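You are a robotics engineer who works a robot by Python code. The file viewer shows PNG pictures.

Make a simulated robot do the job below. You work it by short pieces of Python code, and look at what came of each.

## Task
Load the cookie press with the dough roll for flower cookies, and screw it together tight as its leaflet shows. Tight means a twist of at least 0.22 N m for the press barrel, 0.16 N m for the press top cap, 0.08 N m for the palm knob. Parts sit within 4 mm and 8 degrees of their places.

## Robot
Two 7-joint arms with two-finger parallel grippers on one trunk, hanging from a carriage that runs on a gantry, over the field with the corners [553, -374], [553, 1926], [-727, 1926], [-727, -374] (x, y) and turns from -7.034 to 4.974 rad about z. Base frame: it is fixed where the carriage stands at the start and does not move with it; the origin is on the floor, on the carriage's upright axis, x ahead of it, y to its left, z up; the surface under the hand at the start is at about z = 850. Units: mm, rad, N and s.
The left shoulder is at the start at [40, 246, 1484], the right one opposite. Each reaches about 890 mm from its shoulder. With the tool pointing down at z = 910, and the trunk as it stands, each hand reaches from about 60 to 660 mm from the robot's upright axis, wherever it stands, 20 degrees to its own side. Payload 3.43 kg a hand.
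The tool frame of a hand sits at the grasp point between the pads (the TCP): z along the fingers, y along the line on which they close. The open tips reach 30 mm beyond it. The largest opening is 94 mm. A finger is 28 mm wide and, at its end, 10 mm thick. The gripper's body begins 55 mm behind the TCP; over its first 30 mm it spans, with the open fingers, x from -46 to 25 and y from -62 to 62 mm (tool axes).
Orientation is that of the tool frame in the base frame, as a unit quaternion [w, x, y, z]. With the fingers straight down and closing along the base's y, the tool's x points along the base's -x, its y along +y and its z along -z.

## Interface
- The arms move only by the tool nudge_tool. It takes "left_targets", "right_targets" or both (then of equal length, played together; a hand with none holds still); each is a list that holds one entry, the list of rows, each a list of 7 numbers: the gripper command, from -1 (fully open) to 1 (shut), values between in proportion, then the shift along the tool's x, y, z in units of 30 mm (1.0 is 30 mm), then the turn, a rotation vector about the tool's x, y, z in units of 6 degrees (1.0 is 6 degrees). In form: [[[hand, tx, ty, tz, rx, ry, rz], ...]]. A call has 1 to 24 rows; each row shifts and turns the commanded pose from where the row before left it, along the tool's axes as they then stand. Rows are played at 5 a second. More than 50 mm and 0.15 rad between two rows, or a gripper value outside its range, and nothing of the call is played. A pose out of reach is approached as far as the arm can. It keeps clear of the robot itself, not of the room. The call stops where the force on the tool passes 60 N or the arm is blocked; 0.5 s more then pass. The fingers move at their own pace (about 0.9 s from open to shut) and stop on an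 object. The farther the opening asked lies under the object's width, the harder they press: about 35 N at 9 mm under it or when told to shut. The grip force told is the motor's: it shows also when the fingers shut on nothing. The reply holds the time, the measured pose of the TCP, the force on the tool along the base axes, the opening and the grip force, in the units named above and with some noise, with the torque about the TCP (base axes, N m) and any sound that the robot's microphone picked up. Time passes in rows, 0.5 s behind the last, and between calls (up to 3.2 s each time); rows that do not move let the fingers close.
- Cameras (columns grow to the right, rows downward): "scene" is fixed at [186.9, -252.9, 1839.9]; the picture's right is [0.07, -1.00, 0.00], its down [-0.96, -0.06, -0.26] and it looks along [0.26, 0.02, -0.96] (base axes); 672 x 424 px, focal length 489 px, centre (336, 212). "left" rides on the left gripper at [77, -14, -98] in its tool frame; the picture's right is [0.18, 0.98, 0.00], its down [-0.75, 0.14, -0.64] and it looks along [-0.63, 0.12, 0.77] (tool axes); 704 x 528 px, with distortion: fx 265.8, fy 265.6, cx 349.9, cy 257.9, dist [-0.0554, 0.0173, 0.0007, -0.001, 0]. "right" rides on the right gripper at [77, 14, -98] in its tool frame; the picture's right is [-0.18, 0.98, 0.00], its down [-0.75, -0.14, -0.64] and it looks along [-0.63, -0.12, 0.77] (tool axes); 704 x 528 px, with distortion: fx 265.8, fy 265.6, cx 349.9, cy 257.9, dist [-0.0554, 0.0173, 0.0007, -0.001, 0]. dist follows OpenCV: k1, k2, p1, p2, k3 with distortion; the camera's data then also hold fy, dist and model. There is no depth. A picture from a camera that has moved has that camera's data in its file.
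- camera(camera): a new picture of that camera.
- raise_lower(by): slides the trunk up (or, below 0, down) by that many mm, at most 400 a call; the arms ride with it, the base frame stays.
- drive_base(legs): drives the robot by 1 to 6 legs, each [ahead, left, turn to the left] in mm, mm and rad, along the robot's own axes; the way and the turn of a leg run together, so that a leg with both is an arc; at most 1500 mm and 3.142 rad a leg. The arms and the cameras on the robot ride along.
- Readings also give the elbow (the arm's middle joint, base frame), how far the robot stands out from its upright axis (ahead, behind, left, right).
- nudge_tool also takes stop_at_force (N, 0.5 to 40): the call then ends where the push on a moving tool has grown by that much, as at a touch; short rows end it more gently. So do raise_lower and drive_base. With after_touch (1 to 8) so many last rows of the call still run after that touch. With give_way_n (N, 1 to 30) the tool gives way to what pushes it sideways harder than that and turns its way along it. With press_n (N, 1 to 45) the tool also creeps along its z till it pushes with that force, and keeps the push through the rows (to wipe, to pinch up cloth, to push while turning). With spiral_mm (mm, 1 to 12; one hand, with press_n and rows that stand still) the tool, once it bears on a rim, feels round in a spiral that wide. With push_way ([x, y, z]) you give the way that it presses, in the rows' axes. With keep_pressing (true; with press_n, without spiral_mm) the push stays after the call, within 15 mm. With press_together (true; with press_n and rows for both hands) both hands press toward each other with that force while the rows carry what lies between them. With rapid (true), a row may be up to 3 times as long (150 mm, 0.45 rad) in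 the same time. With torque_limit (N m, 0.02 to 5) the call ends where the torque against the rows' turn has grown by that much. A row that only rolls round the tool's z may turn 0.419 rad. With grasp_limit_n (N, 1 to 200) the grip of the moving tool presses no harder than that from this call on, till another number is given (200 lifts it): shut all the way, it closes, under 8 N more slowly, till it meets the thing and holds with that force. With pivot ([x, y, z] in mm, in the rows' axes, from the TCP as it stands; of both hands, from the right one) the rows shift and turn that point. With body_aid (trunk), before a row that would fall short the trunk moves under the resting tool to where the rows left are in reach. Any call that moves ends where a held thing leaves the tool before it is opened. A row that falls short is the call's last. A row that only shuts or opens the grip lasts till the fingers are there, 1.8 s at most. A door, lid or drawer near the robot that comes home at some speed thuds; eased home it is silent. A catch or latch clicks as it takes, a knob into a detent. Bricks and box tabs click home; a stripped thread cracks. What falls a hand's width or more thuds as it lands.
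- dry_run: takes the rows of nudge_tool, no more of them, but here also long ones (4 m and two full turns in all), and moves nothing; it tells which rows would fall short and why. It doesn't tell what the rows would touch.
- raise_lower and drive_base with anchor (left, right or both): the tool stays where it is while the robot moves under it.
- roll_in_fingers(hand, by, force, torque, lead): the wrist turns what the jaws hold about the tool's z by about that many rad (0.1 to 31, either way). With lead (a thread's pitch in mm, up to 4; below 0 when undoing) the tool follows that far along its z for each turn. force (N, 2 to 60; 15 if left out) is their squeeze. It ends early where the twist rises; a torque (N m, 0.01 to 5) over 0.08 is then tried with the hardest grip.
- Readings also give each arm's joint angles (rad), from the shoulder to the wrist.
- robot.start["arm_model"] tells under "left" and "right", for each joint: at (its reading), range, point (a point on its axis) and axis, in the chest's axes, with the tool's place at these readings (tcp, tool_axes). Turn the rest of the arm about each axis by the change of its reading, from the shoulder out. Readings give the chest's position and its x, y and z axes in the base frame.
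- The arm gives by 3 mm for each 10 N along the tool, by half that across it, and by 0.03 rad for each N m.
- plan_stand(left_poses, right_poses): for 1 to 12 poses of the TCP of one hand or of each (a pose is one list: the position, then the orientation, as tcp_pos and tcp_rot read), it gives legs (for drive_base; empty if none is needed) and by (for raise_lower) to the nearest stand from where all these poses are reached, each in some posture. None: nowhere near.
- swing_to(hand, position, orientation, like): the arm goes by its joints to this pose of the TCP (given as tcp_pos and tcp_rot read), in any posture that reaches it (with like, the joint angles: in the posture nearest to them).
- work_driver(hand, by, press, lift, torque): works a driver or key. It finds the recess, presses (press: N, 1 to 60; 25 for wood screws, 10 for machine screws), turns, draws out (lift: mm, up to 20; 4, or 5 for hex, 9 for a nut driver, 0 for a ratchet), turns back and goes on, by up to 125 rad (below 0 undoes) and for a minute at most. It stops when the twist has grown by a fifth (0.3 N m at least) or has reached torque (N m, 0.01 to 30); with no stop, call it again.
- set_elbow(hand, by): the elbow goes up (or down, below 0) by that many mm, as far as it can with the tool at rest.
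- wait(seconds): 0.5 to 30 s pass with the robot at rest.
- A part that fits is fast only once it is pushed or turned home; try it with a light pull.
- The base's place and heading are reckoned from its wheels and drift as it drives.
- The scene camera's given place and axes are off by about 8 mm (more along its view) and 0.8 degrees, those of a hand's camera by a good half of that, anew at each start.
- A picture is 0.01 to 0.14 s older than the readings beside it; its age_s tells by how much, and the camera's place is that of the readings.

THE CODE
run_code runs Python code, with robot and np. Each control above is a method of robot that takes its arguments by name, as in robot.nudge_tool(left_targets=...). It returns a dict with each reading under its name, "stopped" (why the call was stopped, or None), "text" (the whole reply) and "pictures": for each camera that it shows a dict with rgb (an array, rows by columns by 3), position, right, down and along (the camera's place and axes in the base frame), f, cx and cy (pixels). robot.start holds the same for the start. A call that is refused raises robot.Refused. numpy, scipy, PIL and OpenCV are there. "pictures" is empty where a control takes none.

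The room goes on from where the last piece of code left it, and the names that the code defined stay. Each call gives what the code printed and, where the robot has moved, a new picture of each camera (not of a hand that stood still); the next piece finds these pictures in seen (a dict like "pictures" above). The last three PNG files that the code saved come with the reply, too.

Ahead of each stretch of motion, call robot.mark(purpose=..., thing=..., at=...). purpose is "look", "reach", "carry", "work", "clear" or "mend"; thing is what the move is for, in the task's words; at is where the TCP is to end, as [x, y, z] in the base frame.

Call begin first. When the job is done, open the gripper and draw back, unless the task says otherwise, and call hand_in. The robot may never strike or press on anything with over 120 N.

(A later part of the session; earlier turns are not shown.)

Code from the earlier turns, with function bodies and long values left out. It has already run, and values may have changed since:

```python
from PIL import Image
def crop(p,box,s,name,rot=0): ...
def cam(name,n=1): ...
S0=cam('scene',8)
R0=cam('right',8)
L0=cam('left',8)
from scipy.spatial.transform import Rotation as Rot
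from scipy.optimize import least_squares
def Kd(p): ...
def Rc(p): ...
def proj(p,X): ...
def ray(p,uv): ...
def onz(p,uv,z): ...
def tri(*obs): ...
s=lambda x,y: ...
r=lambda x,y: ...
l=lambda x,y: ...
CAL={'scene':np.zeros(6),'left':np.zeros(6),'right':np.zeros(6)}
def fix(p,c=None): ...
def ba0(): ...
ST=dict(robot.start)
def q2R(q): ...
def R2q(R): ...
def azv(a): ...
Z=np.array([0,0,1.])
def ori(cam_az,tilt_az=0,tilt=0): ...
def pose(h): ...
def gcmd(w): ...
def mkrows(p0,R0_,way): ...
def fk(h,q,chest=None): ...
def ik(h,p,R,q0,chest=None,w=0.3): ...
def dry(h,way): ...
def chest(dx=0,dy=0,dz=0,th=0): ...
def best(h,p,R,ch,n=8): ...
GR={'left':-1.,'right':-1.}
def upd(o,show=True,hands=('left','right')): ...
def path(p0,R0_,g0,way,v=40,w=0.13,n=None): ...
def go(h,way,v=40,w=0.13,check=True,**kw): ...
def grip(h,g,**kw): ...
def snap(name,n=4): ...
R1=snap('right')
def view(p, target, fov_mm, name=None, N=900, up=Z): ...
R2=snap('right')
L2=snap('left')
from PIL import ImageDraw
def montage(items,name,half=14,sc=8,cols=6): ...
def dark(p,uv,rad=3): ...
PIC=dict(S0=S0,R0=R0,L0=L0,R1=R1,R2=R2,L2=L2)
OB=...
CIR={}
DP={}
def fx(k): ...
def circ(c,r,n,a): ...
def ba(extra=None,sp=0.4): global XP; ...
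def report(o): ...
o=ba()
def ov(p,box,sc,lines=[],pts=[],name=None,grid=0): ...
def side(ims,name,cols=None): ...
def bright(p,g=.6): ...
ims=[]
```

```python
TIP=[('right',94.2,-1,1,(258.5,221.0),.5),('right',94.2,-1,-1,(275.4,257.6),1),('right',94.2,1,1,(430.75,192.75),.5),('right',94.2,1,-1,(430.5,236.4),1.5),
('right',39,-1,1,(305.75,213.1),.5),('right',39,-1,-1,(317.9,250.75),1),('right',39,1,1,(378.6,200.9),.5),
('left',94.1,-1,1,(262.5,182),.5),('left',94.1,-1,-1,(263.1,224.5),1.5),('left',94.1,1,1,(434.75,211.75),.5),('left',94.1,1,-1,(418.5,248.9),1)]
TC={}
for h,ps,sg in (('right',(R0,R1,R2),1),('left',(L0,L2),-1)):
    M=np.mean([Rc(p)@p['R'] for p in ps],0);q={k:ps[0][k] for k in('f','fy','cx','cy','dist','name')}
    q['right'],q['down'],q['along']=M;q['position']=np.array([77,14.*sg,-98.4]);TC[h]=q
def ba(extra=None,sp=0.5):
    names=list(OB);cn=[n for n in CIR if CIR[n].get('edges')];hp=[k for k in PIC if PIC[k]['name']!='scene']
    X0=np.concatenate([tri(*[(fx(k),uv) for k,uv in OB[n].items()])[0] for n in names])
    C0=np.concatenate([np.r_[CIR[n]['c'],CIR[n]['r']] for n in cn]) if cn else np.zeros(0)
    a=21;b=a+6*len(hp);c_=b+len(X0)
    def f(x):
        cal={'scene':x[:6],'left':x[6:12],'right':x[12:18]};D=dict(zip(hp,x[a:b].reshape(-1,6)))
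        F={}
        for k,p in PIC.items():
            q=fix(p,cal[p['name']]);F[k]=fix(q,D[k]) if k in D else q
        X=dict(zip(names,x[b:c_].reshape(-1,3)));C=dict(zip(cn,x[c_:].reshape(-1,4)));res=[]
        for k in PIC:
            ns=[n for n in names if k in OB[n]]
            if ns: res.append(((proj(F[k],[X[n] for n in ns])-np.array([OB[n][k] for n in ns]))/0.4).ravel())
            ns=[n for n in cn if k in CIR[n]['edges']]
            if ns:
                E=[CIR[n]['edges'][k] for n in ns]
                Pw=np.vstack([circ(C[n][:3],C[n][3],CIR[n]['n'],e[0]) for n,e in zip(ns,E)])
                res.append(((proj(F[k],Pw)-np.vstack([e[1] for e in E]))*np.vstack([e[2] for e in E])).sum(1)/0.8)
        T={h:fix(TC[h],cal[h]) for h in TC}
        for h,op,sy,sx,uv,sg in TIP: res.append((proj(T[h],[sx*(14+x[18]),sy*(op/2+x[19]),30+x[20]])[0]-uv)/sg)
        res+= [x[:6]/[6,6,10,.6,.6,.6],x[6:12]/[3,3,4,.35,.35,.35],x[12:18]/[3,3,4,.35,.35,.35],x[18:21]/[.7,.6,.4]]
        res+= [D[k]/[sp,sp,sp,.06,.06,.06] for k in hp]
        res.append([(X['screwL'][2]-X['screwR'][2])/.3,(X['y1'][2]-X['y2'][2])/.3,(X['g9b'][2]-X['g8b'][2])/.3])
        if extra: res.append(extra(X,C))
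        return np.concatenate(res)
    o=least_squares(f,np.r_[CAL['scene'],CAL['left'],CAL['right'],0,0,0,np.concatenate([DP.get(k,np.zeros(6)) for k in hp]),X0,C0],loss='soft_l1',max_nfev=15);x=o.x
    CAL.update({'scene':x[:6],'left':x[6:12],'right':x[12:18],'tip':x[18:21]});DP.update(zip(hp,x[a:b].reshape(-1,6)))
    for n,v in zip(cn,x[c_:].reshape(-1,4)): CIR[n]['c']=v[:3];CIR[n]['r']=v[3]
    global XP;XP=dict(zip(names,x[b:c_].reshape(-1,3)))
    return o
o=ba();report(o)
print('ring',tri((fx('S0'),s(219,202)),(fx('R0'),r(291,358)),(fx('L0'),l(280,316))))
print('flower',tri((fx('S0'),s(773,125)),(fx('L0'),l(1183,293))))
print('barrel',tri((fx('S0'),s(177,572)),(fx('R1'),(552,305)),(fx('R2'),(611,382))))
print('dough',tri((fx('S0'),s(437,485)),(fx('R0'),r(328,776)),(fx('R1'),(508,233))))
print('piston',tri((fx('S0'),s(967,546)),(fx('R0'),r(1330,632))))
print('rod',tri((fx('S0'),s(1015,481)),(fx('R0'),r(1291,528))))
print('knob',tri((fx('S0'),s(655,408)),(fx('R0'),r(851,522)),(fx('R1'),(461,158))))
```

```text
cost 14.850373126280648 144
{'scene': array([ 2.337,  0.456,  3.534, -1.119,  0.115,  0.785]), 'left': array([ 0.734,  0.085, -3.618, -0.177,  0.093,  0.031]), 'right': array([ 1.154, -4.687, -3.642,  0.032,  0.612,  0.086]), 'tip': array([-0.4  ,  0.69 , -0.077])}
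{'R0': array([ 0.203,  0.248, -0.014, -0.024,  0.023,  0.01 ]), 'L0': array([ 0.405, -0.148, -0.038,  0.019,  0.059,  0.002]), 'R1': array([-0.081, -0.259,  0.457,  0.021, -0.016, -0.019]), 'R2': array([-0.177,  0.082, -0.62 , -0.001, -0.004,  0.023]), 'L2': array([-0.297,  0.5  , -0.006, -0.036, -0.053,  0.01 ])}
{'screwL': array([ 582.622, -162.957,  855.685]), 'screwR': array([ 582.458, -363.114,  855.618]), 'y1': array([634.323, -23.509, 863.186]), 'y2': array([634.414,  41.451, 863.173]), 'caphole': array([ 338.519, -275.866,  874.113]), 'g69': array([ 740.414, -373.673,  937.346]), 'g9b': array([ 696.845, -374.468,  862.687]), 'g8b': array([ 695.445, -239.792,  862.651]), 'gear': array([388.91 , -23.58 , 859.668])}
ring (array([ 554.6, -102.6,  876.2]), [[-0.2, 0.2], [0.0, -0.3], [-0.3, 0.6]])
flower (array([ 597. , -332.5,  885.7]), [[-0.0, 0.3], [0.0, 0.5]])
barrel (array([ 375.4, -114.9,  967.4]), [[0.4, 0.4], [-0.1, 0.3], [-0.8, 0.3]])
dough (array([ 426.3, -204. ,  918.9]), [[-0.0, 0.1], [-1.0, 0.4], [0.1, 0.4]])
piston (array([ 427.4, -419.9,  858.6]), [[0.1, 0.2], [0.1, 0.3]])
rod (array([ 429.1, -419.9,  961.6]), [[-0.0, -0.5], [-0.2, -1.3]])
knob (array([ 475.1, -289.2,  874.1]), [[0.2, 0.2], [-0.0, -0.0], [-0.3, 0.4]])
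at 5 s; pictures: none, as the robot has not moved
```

```python
from scipy.ndimage import map_coordinates, gaussian_filter1d
def edges(p,c,r,n,ang,rng=2.0,feat=None,sign=0,thr=4):
    uv=proj(p,circ(c,r,n,ang));t=proj(p,circ(c,r,n,ang+.01))-uv;t/=np.linalg.norm(t,axis=1)[:,None]
    nr=np.c_[t[:,1],-t[:,0]];out=proj(p,circ(c,r+.5,n,ang))-uv;nr*=np.sign((nr*out).sum(1))[:,None]
    sst=np.arange(-rng-1.5,rng+1.51,.125);Q=uv[:,None]+sst[None,:,None]*nr[:,None]
    im=p['rgb'].astype(float)
    prof=np.stack([map_coordinates(im[...,i],[Q[...,1],Q[...,0]],order=1,mode='nearest') for i in range(3)],-1)
    g=gaussian_filter1d(prof,4,axis=1,order=1)*8
    g=np.linalg.norm(g,axis=2) if feat is None else (g@np.array(feat))*sign
    m=np.abs(sst)<=rng;g=g[:,m];ss=sst[m];i=g.argmax(1)
    H,W=im.shape[:2]
    ok=(i>0)&(i<len(ss)-1)&(g.max(1)>thr)&(uv[:,0]>3)&(uv[:,0]<W-4)&(uv[:,1]>3)&(uv[:,1]<H-4)
    return ang[ok],(uv+ss[i][:,None]*nr)[ok],nr[ok]
def addc(name,c,r,views,n=(0,0,1),**kw): CIR[name]=dict(c=np.array(c,float),r=r,n=n,views=views,kw=kw)
def detect(names=None,rng=2.0):
    for nme in names or CIR:
        C=CIR[nme];C['edges']={}
        for k,(mid,half) in C['views'].items():
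            p=fx(k);d=C['c']-p['position']
            a0=np.arctan2(d[1],d[0]) if C['n'][2]>.9 else 0   # 0 = far side
            ang=a0+np.radians(mid+np.arange(-half,half,12.))
            C['edges'][k]=edges(p,C['c'],C['r'],C['n'],ang,rng*(0.7 if p['name']=='scene' else 1),**C['kw'])
A360=np.linspace(0,2*np.pi,91)
def showc(names,keys,name,size=480,cols=3,marg=8,ed=True):
    ims=[]
    for k in keys:
        p=fx(k);L=[proj(p,circ(CIR[n]['c'],CIR[n]['r'],CIR[n]['n'],A360)) for n in names]
        al=np.vstack(L);c=(al.min(0)+al.max(0))/2;h=int((al.max(0)-al.min(0)).max()/2+marg)
        box=(int(c[0])-h,int(c[1])-h,int(c[0])+h,int(c[1])+h);sc=max(1,round(size/(2*h)))
        ims.append(ov(p,box,sc,L,[CIR[n]['edges'][k][1] for n in names if ed and k in CIR[n].get('edges',{})]))
    side(ims,name,cols)
FULL=(0,180);FAR=(0,80);NEAR=(180,75);LUM=[.33,.33,.33]
addc('ringO',(554.6,-102.6,876.2),31.5,dict(S0=FAR,R0=FAR,L0=FAR,L2=FAR))
addc('ringI',(554.6,-102.6,876.2),27,dict(S0=FULL,R0=FULL,L0=FULL,L2=FULL),feat=LUM,sign=1)
addc('ringB',(554.6,-102.6,852),34,dict(S0=NEAR,R0=NEAR,L0=NEAR,L2=NEAR))
addc('ledge',(554.6,-102.6,864),22,dict(R0=(0,50),L0=(0,60),L2=(0,60)))
addc('barO',(375.4,-114.9,967.4),28,dict(S0=FAR,R1=FAR,R2=FAR))
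addc('barI',(375.4,-114.9,967.4),24.5,dict(S0=FULL,R1=FULL,R2=FULL),feat=LUM,sign=1)
addc('disc',(597,-332.5,885.7),27,{},n=(1,0,0))
showc(['ringO','ringI','ringB','ledge'],['S0','R0','L0','L2'],'a.png',600,2)
showc(['barO','barI'],['S0','R1','R2'],'b.png')
showc(['disc'],['S0','L0','R1','R2'],'c.png',600,2)
```

```text
at 5 s; pictures: a.png, b.png, c.png
```

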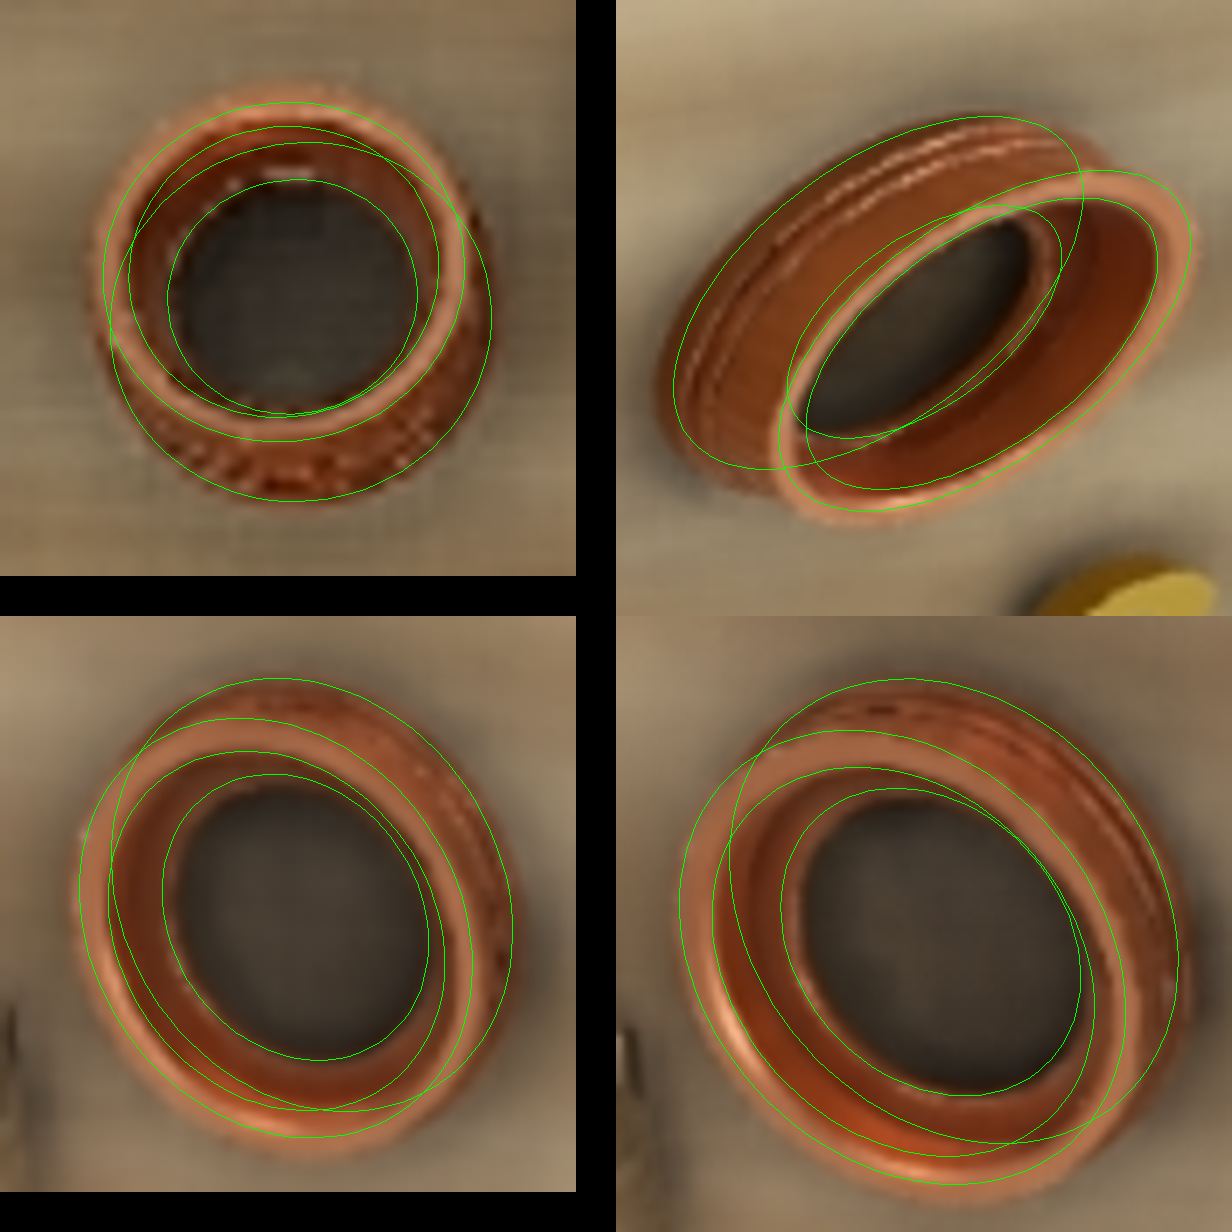

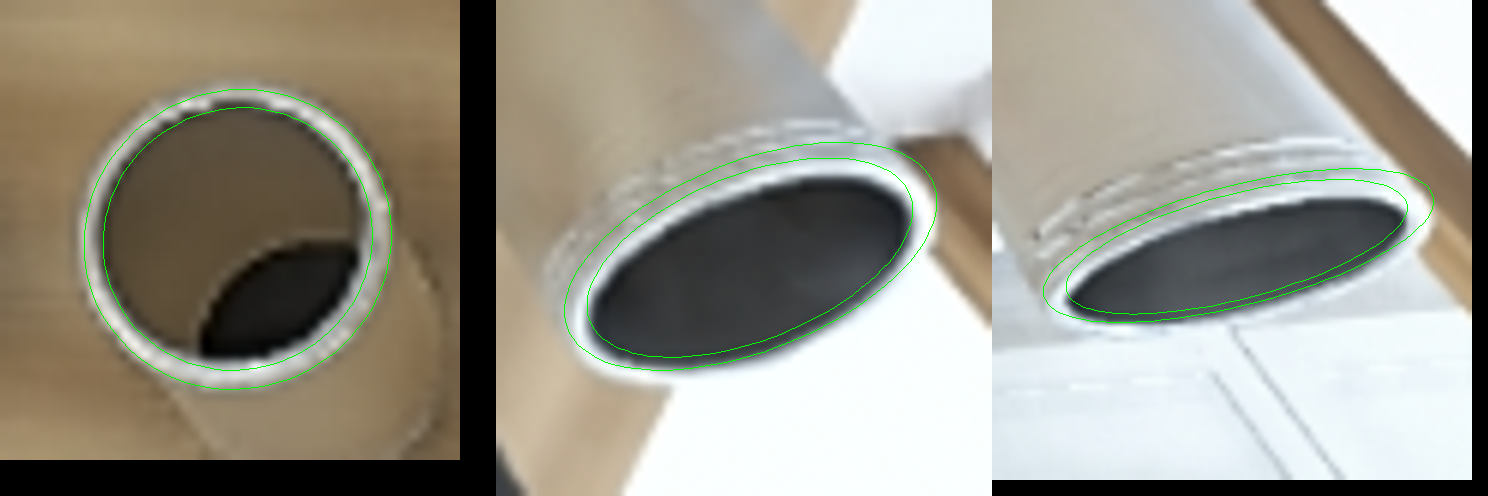

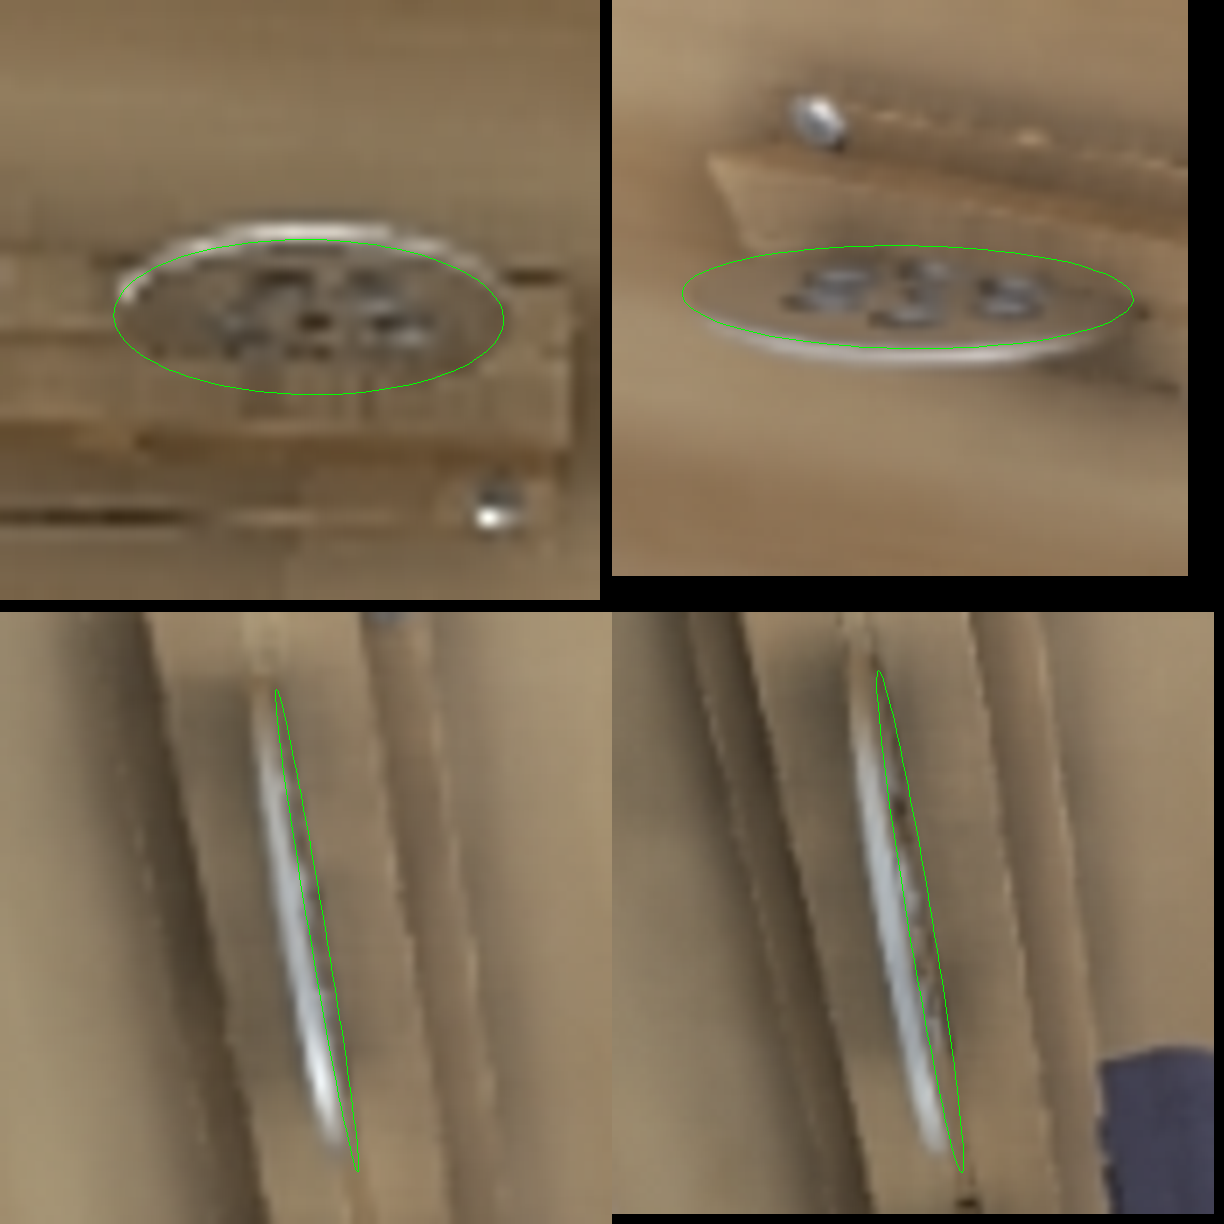

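```python
RED=[1,-1.2,0.2]
addc('ringO',(554.6,-102.6,876.2),33,dict(S0=FAR,R0=FAR,L0=FAR,L2=FAR),feat=RED,sign=-1)
addc('ringI',(554.6,-102.6,876.2),28,dict(S0=FULL,R0=FULL,L0=FULL,L2=FULL),feat=LUM,sign=1)
addc('ringB',(554.6,-102.6,852),35,dict(S0=NEAR,R0=NEAR,L0=NEAR,L2=NEAR),feat=RED,sign=-1)
addc('ledge',(554.6,-102.6,862),21.5,dict(S0=(0,60),R0=(0,40),L0=(0,70),L2=(0,70)),feat=RED,sign=1)
addc('barO',(375.4,-114.9,969.4),27.5,dict(S0=FULL),feat=[-.5,0,1],sign=-1)
addc('barI',(375.4,-114.9,969.4),24,dict(S0=FULL,R1=FULL,R2=FULL),feat=LUM,sign=1)
addc('capT',(338.5,-275.9,865),32,dict(S0=FAR,R1=FAR,R2=FAR),feat=RED,sign=-1)
addc('capB',(338.5,-275.9,851),32,dict(S0=NEAR,R1=NEAR,R2=NEAR),feat=RED,sign=-1)
addc('capH',(338.5,-275.9,874),6.5,dict(S0=FULL,R1=FULL,R2=FULL),feat=LUM,sign=1)
addc('piston',(427.4,-419.9,858.6),23,dict(S0=(180,140),R0=(180,140),R1=(-50,50),R2=(-70,30)),feat=[-.5,0,1],sign=-1)
addc('dough',(426.3,-204,917),22,dict(S0=FAR,R0=FAR,R1=FAR,R2=FAR),feat=[.5,.5,-.3],sign=-1)
addc('knob',(475.1,-289.2,872),17,dict(S0=FULL,R0=FULL,R1=FULL),feat=[1,0,0],sign=1)
def ex(X,C):
    out=[]
    for a,b in (('ringO','ringI'),('ringB','ringI'),('ledge','ringI'),('barO','barI'),('capT','capH'),('capB','capH')): out+=list((C[a][:2]-C[b][:2])/.1)
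    out+=[(C['ringO'][2]-C['ringI'][2])/.3,(C['barO'][2]-C['barI'][2])/.1]
    return np.array(out)
for it in range(2):
    detect(rng=2.5-it*.7);o=ba(ex)
report(o)
showc(['ringO','ringI','ringB','ledge'],['S0','R0','L0','L2'],'a.png',600,2)
showc(['capT','capB','capH'],['S0','R1','R2'],'b.png')
showc(['dough'],['S0','R0','R1','R2'],'c.png',400,4)
```

```text
cost 57.275701097221116 898
{'scene': array([ 2.353, -1.969,  1.889, -1.281,  0.125,  0.617]), 'left': array([ 0.482,  0.543, -3.529,  0.042,  0.209, -0.052]), 'right': array([ 0.947, -4.889, -3.49 ,  0.015,  0.707, -0.015]), 'tip': array([-0.338,  0.676,  0.016])}
{'R0': array([ 0.197, -0.016, -0.086, -0.002,  0.014,  0.003]), 'L0': array([ 0.629, -0.112, -0.008,  0.016,  0.057, -0.002]), 'R1': array([-0.03 , -0.435,  0.615,  0.018, -0.013, -0.039]), 'R2': array([-0.081, -0.024, -0.498, -0.004,  0.01 ,  0.037]), 'L2': array([-0.376,  0.24 , -0.171, -0.017, -0.037,  0.001])}
{'screwL': array([ 581.809, -162.72 ,  855.354]), 'screwR': array([ 582.361, -363.061,  855.248]), 'y1': array([633.099, -23.196, 862.971]), 'y2': array([633.026,  41.702, 862.969]), 'caphole': array([ 338.108, -276.44 ,  873.699]), 'g69': array([ 740.796, -373.193,  936.453]), 'g9b': array([ 696.898, -374.138,  861.967]), 'g8b': array([ 694.985, -239.338,  861.946]), 'gear': array([387.629, -23.363, 858.556])}
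ringO [ 555.3 -101.8  875. ] 33.31
ringI [ 555.3 -101.8  874.7] 28.28
ringB [ 555.4 -101.9  849.2] 35.32
ledge [ 555.4 -101.9  856.7] 22.79
barO [ 375.3 -114.2  969.1] 28.27
barI [ 375.3 -114.1  969.1] 24.13
disc [ 597.  -332.5  885.7] 27
capT [ 338.2 -276.5  865. ] 32.92
capB [ 338.2 -276.5  850. ] 32.3
capH [ 338.2 -276.5  874. ] 6.47
piston [ 427.1 -420.   858.8] 23.82
dough [ 425.3 -204.3  918.3] 21.42
knob [ 475.  -289.2  872.8] 18.57
at 5 s; pictures: a.png, b.png, c.png
```

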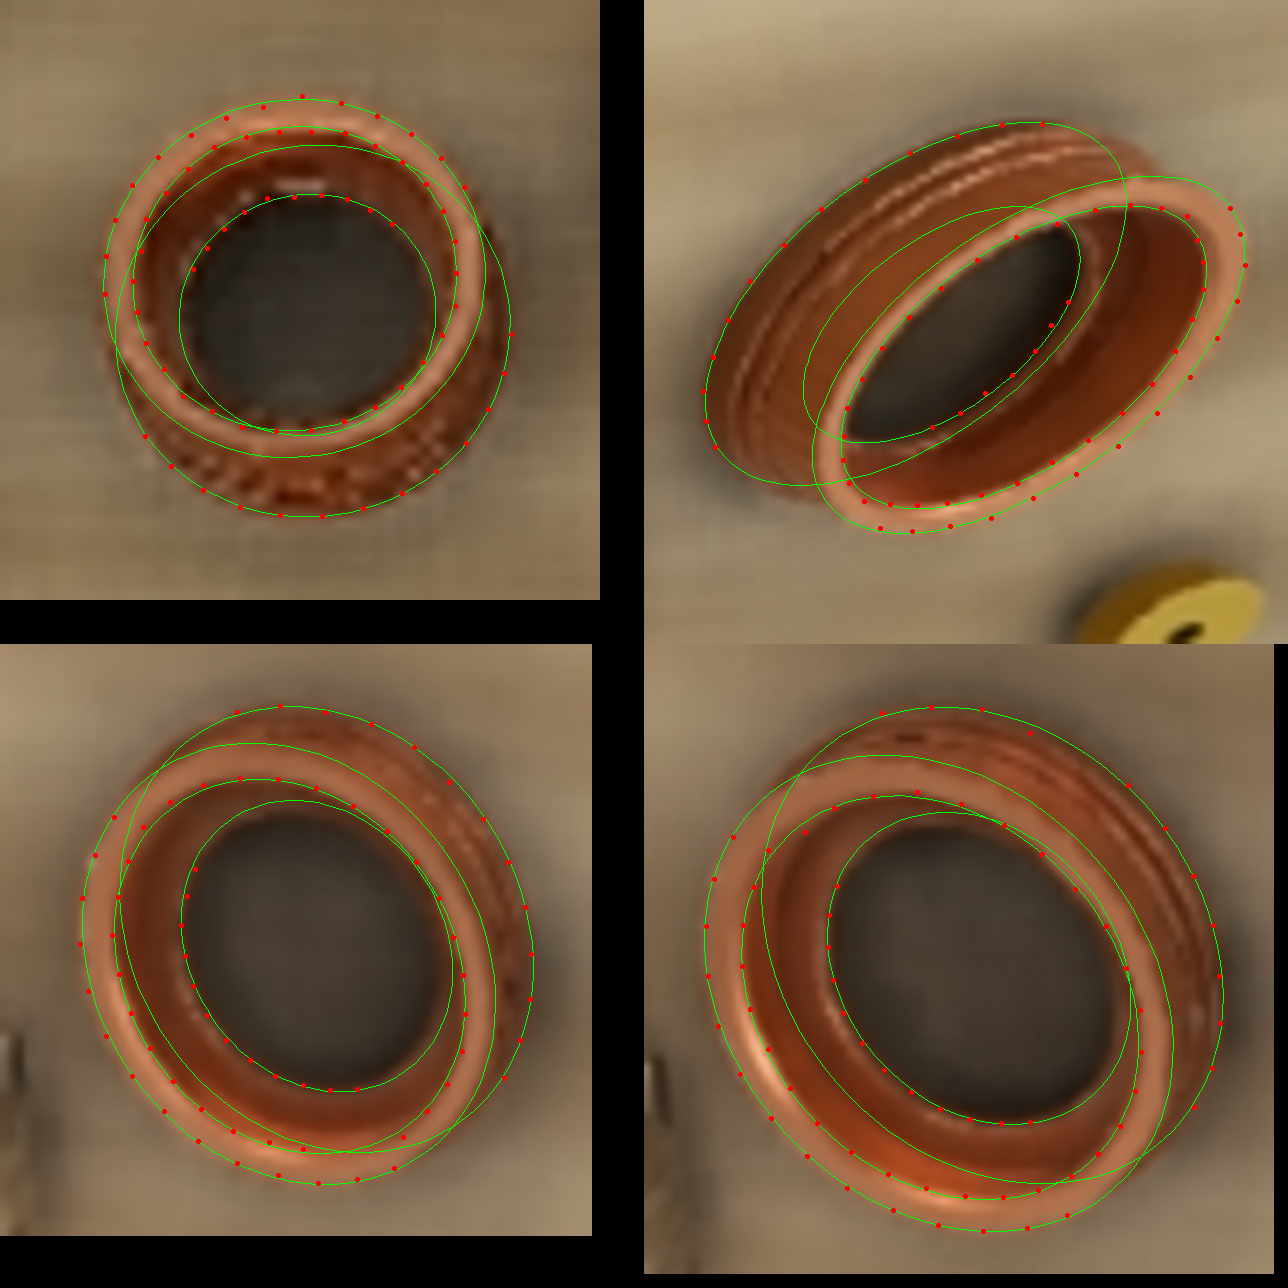

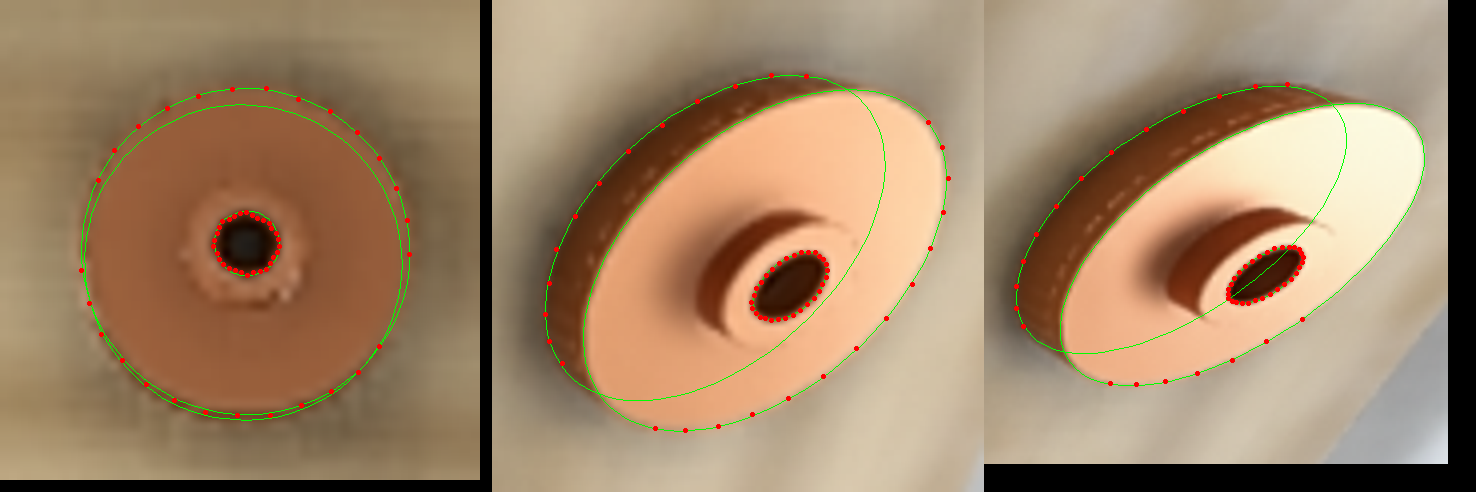

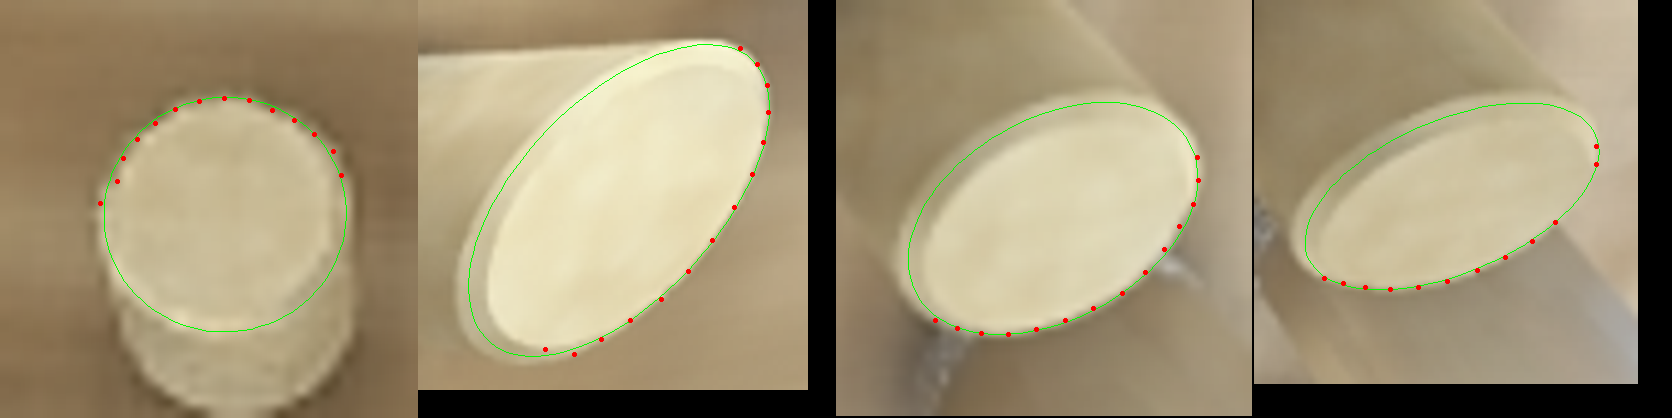

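```python
def ridge(p,c,r,n,ang,rng=2.5,feat=[-.4,0,1]):
    uv=proj(p,circ(c,r,n,ang));t=proj(p,circ(c,r,n,ang+.01))-uv;t/=np.linalg.norm(t,axis=1)[:,None];nr=np.c_[t[:,1],-t[:,0]]
    ss=np.arange(-rng-3,rng+3.01,.125);Q=uv[:,None]+ss[None,:,None]*nr[:,None]
    g=map_coordinates(p['rgb'].astype(float)@np.array(feat),[Q[...,1],Q[...,0]],order=1,mode='nearest')
    g=gaussian_filter1d(g,8,axis=1);i=g.argmax(1);ok=(np.abs(ss[i])<rng)&(uv[:,0]>2)
    return ang[ok],(uv+ss[i][:,None]*nr)[ok],nr[ok]
c=np.array([598.5,-332.5,885.7]);rr=27.
for it in range(3):
    E={k:ridge(fx(k),c,rr,(1,0,0),np.radians(np.arange(a,b,5.))) for k,(a,b) in dict(S0=(15,165),L0=(15,115),L2=(10,90),R1=(50,160),R2=(55,165)).items()}
    F={k:fx(k) for k in E}
    oo=least_squares(lambda x:np.concatenate([((proj(F[k],circ(x[:3],x[3],(1,0,0),e[0]))-e[1])*e[2]).sum(1) for k,e in E.items()]+[[(x[3]-27)/1.]]),np.r_[c,rr],loss='soft_l1',f_scale=.3)
    c,rr=oo.x[:3],oo.x[3];print(c,rr,oo.fun.std())
CIR['disc']=dict(c=c,r=rr,n=(1,0,0),edges=E)
showc(['disc'],['S0','L0','L2','R2'],'c.png',600,2)
DISC=CIR.pop('disc')
print('flower',tri((fx('S0'),s(773,125)),(fx('L0'),l(1183,293))))
v=view(fx('R0'),(598,-227,885),160,'a.png')
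v=view(fx('L2'),(598,-260,885),180,'b.png')
```

```text
[ 598.431 -333.517  884.595] 27.086961350825824 0.11710810188824419
[ 598.441 -333.555  884.55 ] 27.102232868282854 0.11933624409234818
[ 598.438 -333.539  884.528] 27.123940680964413 0.12282203870999436
flower (array([ 597.1, -332.4,  885.2]), [[-0.0, 0.3], [0.0, 0.6]])
at 5 s; pictures: c.png, a.png, b.png
```

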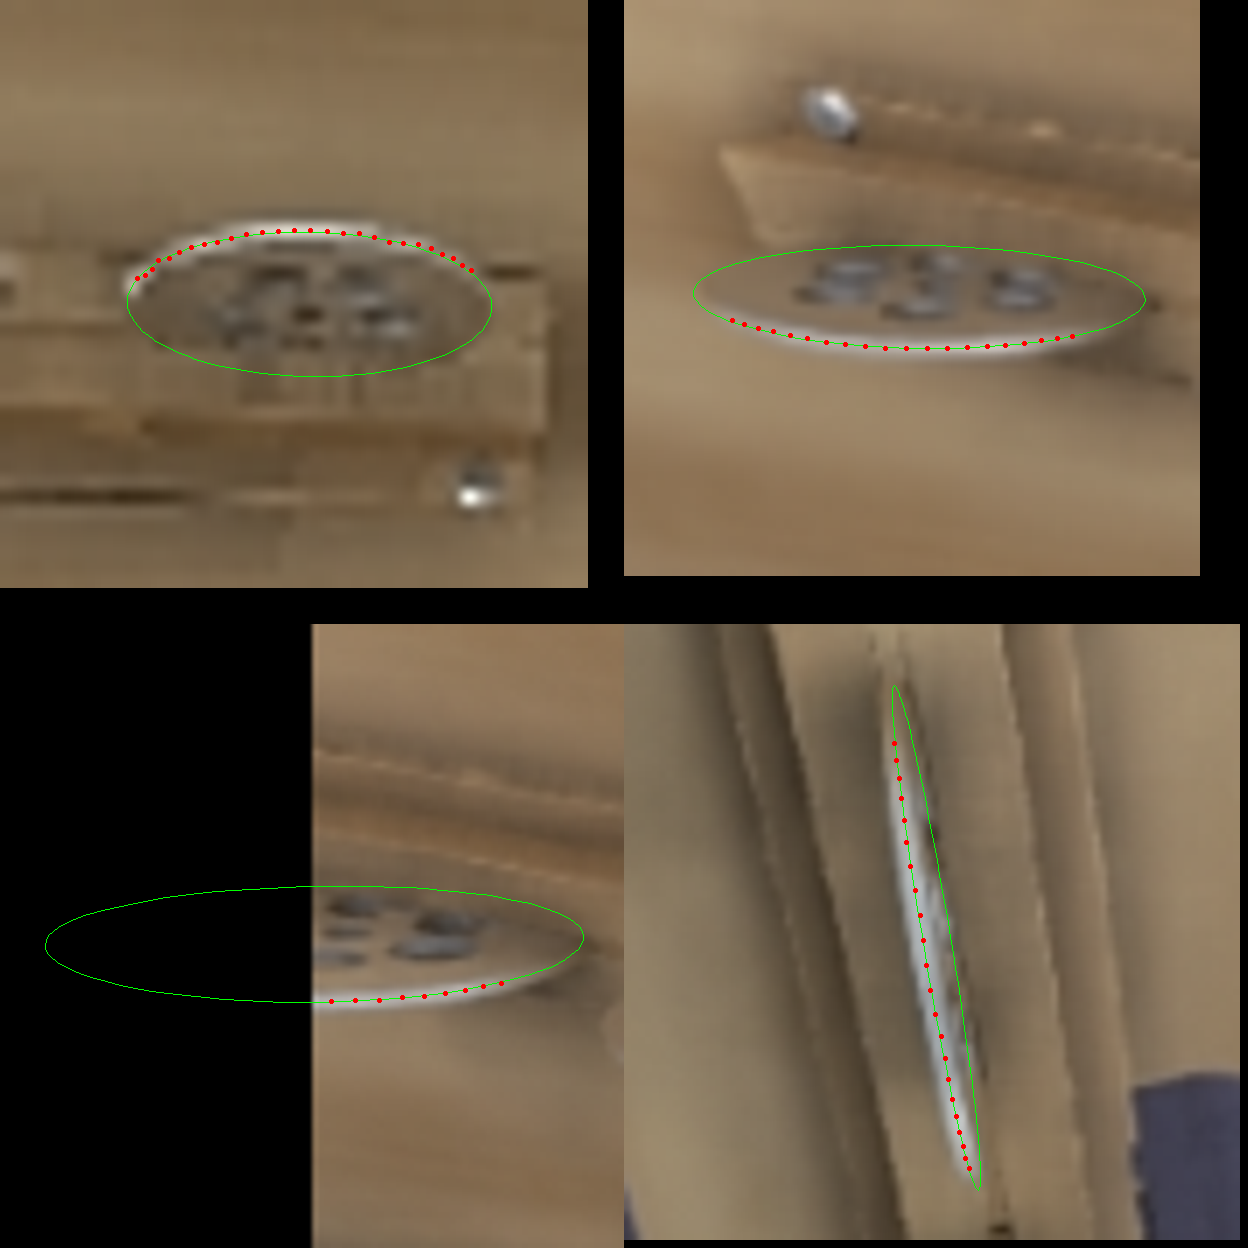

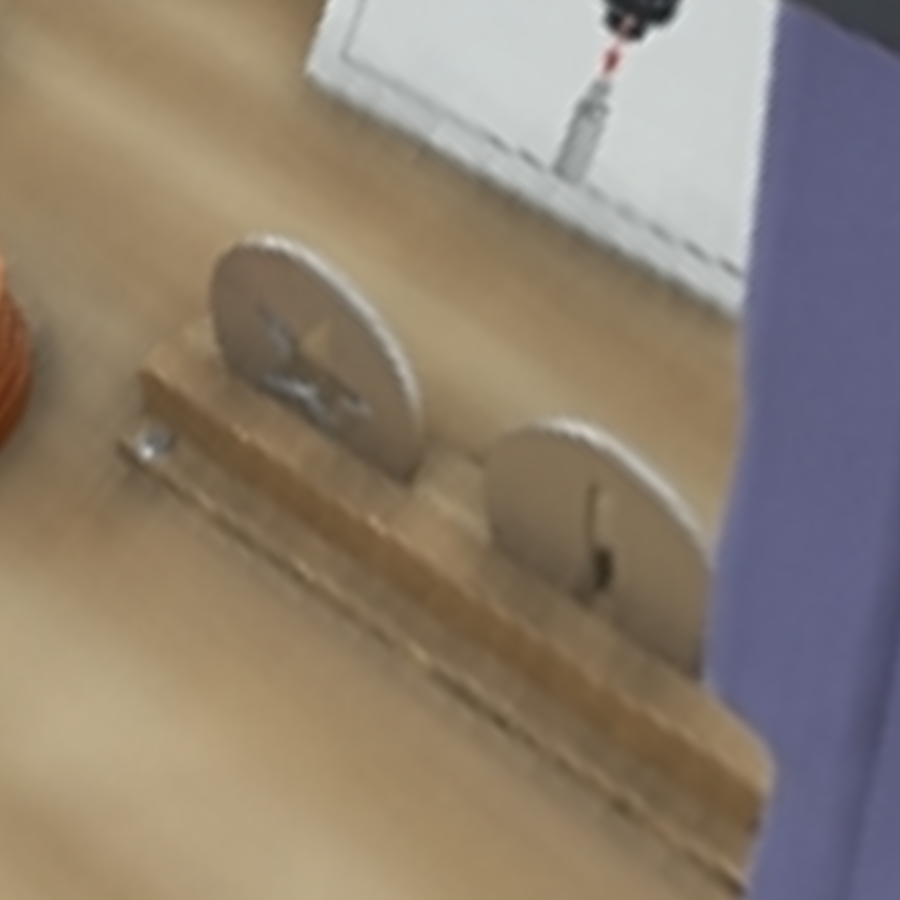

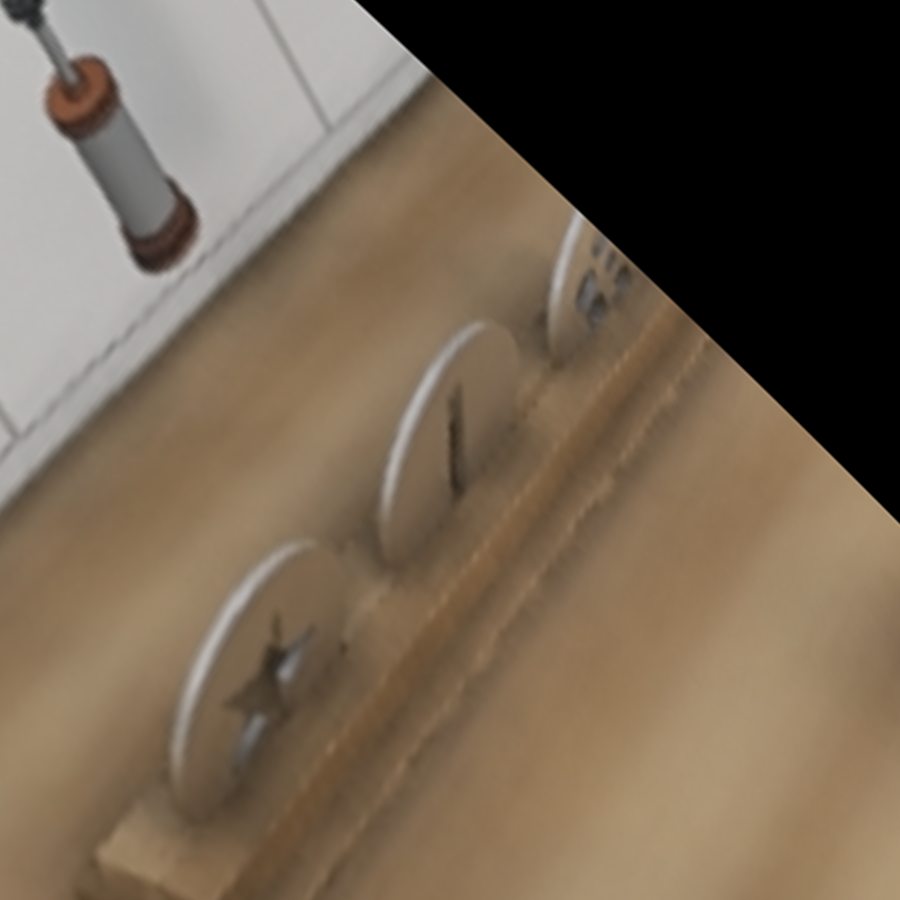

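```python
def pose(h):
    p=np.array(ST[h+'_tcp_pos'],float);R=q2R(ST[h+'_tcp_rot'])
    c=robot.camera(camera=h)['pictures'][h]
    R2_=Rc(c).T@Rc(TC[h]);Rm=Rot.from_matrix([R,R2_]).mean([.25,.75]).as_matrix()
    p2=c['position']-Rm@TC[h]['position']
    return .35*p+.65*p2,Rm
print(pose('right'))
o=go('right',[((598.4,-333.2,932.8),ori(270),gcmd(24))],v=25)
print(pose('right'))
o=grip('right',1)
R3=snap('right');print(R3['tcp'],R3['R'])
```

```text
(array([ 602.988, -334.968,  981.247]), array([[-0.003, -1.   , -0.004],
       [-1.   ,  0.003,  0.004],
       [-0.004,  0.004, -1.   ]]))
stopped: None
right [598.6, -333.5, 931.7] az 270.3 z [ 0.004 -0.007 -1.   ] F [0.2, 0.4, -0.3] M [-0.01, 0.0, 0.03] open 24.0 grip 0.1 q [1.356, 0.52, -1.85, 0.873, -1.154, 0.089, 0.394]
   right joints allow a turn about the tool's z of : [2.967, -3.84]
(array([ 598.223, -334.105,  931.601]), array([[ 0.007, -1.   ,  0.003],
       [-1.   , -0.007, -0.006],
       [ 0.006, -0.003, -1.   ]]))
stopped: None
right [598.9, -333.7, 931.8] az 270.3 z [ 0.004 -0.007 -1.   ] F [0.8, -0.1, 0.0] M [0.01, -0.02, -0.04] open 0.9 grip 35.3 q [1.356, 0.52, -1.85, 0.873, -1.154, 0.089, 0.396]
   left_mean force : [-0.15, -0.1, 0.44]
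   right_mean force : [0.33, -0.02, 0.06]
   right joints allow a turn about the tool's z of : [2.967, -3.84]
[ 598.44  -334.319  931.697] [[ 0.007 -1.     0.003]
 [-1.    -0.007 -0.007]
 [ 0.007 -0.003 -1.   ]]
at 7 s; pictures: scene, right
```

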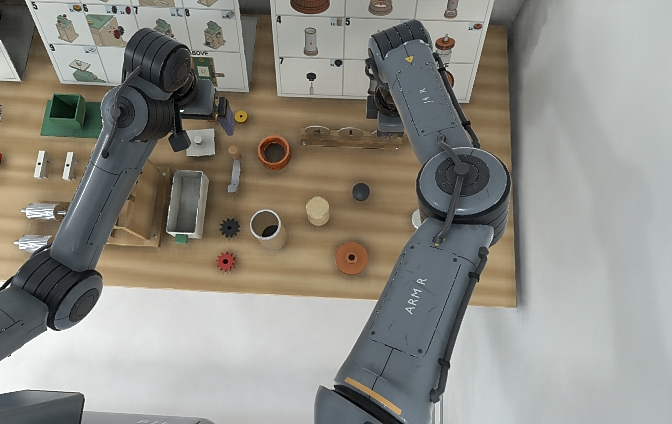

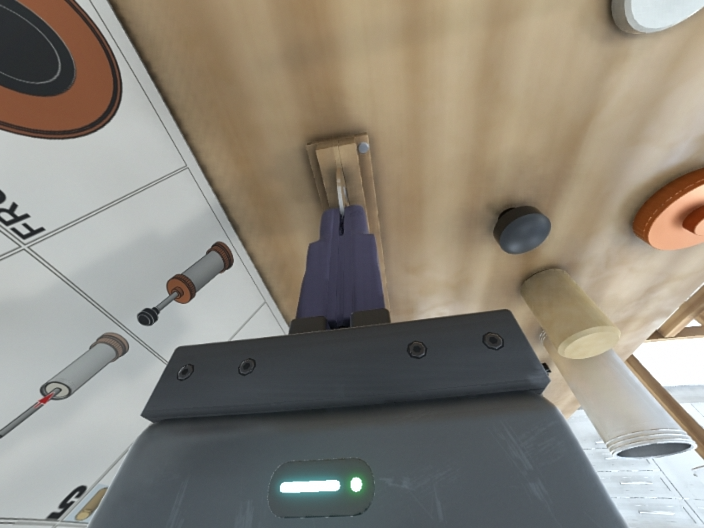

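```python
CMD={'right':pose('right'),'left':pose('left')}
def go(h,way,v=40,w=0.13,check=True,**kw):
    p,R=CMD[h];wp=path(p,R,GR[h],way,v,w);rows=mkrows(p,R,wp)
    assert len(rows)<=24,len(rows)
    if check:
        t=robot.dry_run(**{h+'_targets':[rows]})['text']
        assert 'every row' in t,t
    o=robot.nudge_tool(**{h+'_targets':[rows]},**kw);GR[h]=wp[-1][2]
    upd(o,hands=(h,));m=pose(h)
    CMD[h]=m if (o.get('stopped') or 'press_n' in kw or 'give_way_n' in kw or np.linalg.norm(m[0]-wp[-1][0])>4) else wp[-1][:2]
    print('   at',m[0].round(1),'err',(m[0]-wp[-1][0]).round(1),np.degrees(Rot.from_matrix(m[1]@wp[-1][1].T).as_rotvec()).round(2),'chest z',ST['chest position'][2])
    return o
dT=R3['R'].T@(np.array([598.4,-333.3,884.7])-R3['tcp']);dT[1]=0;print(dT)
RING=np.array([555.3,-101.8,0]);AZ=255
Rin=ori(AZ+90,AZ,50)
pin=RING-3.3*azv(AZ)+878.5*Z-Rin@dT;print(pin)
robot.mark(purpose='carry',thing='flower disc',at=list(pin))
p0=CMD['right'][0]
o=go('right',[(p0+[0,0,32],ori(270)),((568,-285,995),ori(293,AZ,15)),(pin+3*azv(AZ)+[0,0,24],Rin)],v=28,w=.12)
R4=snap('right');L4=snap('left');S4=snap('scene')
```

```text
[-1.328  0.    46.989]
[ 548.12  -133.725  908.704]
stopped: None
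right [548.4, -136.7, 933.6] az 344.8 z [ 0.202  0.739 -0.642] F [-0.1, -0.2, -0.6] M [-0.02, -0.03, -0.01] open 0.9 grip 34.7 q [1.134, 0.752, -1.768, 1.389, -0.349, 0.344, -0.656]
   right joints allow a turn about the tool's z of : [4.538, -2.793]
   at [ 548.2 -136.1  932.3] err [ 0.8  0.5 -0.4] [-0.08 -0.08 -0.08] chest z 1383.9
at 11 s; pictures: scene, right
```

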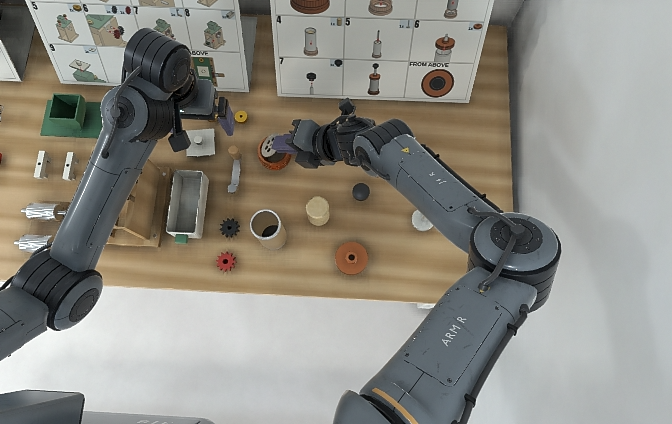

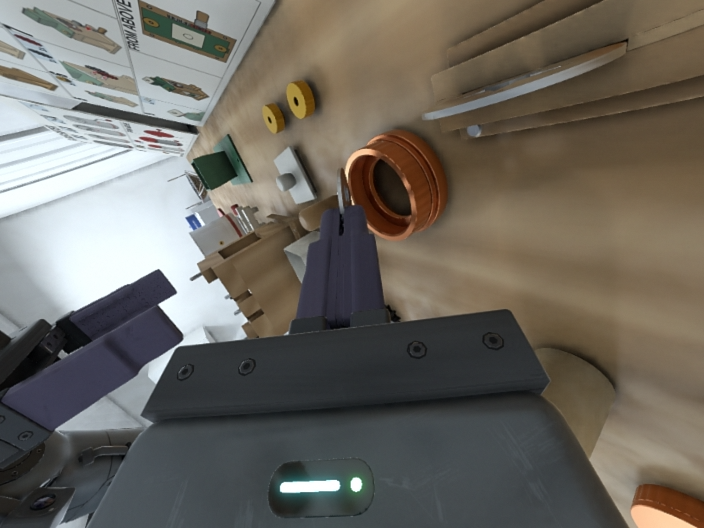

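```python
PIC.update(R3=R3,R4=R4)
OB['y1']['R4']=dark(R4,(296.5,101),5);OB['y2']['R4']=dark(R4,(268.5,120),3.5)
OB['screwL']['R4']=(474.3,131);OB['screwR']['R3']=(363,148)
print([ (n,proj(fx('R4'),XP[n])[0],OB[n]['R4']) for n in('y1','y2','screwL')])
CIR['ringO']['views']['R4']=(-75,30);CIR['ringI']['views']['R4']=(-120,70);CIR['ringB']['views']['R4']=NEAR
PIC['L4']=L4;DP['L4']=DP['L2'];PIC['S4']=S4
def drawdisc(k,pp=None):
    pp=pp or R4
    return [proj(fx(k),circ(pp['tcp']+pp['R']@(dT+[0,t,0]),27.1,pp['R'][:,1],A360)) for t in(-1.5,1.5)]
def ringl(k,c=RING): return [proj(fx(k),circ(c+z*Z,r_,(0,0,1),A360)) for z,r_ in((875,28.4),(875,33.2),(860,22.6))]
ov(bright(fx('R4'),.7),(320,115,460,255),7,drawdisc('R4')+ringl('R4'),name='a.png')
ov(bright(fx('R4'),.7),(320,115,460,255),7,name='c.png')
side([ov(fx('L4'),(180,80,300,200),6,drawdisc('L4')+ringl('L4')),ov(fx('S4'),(250,125,300,175),14,drawdisc('S4')+ringl('S4'))],'b.png')
```

```text
[('y1', array([295.768, 102.042]), array([295.607, 100.997])), ('y2', array([269.461, 120.545]), array([269.125, 119.436])), ('screwL', array([473.269, 131.475]), (474.3, 131))]
at 11 s; pictures: a.png, c.png, b.png
```

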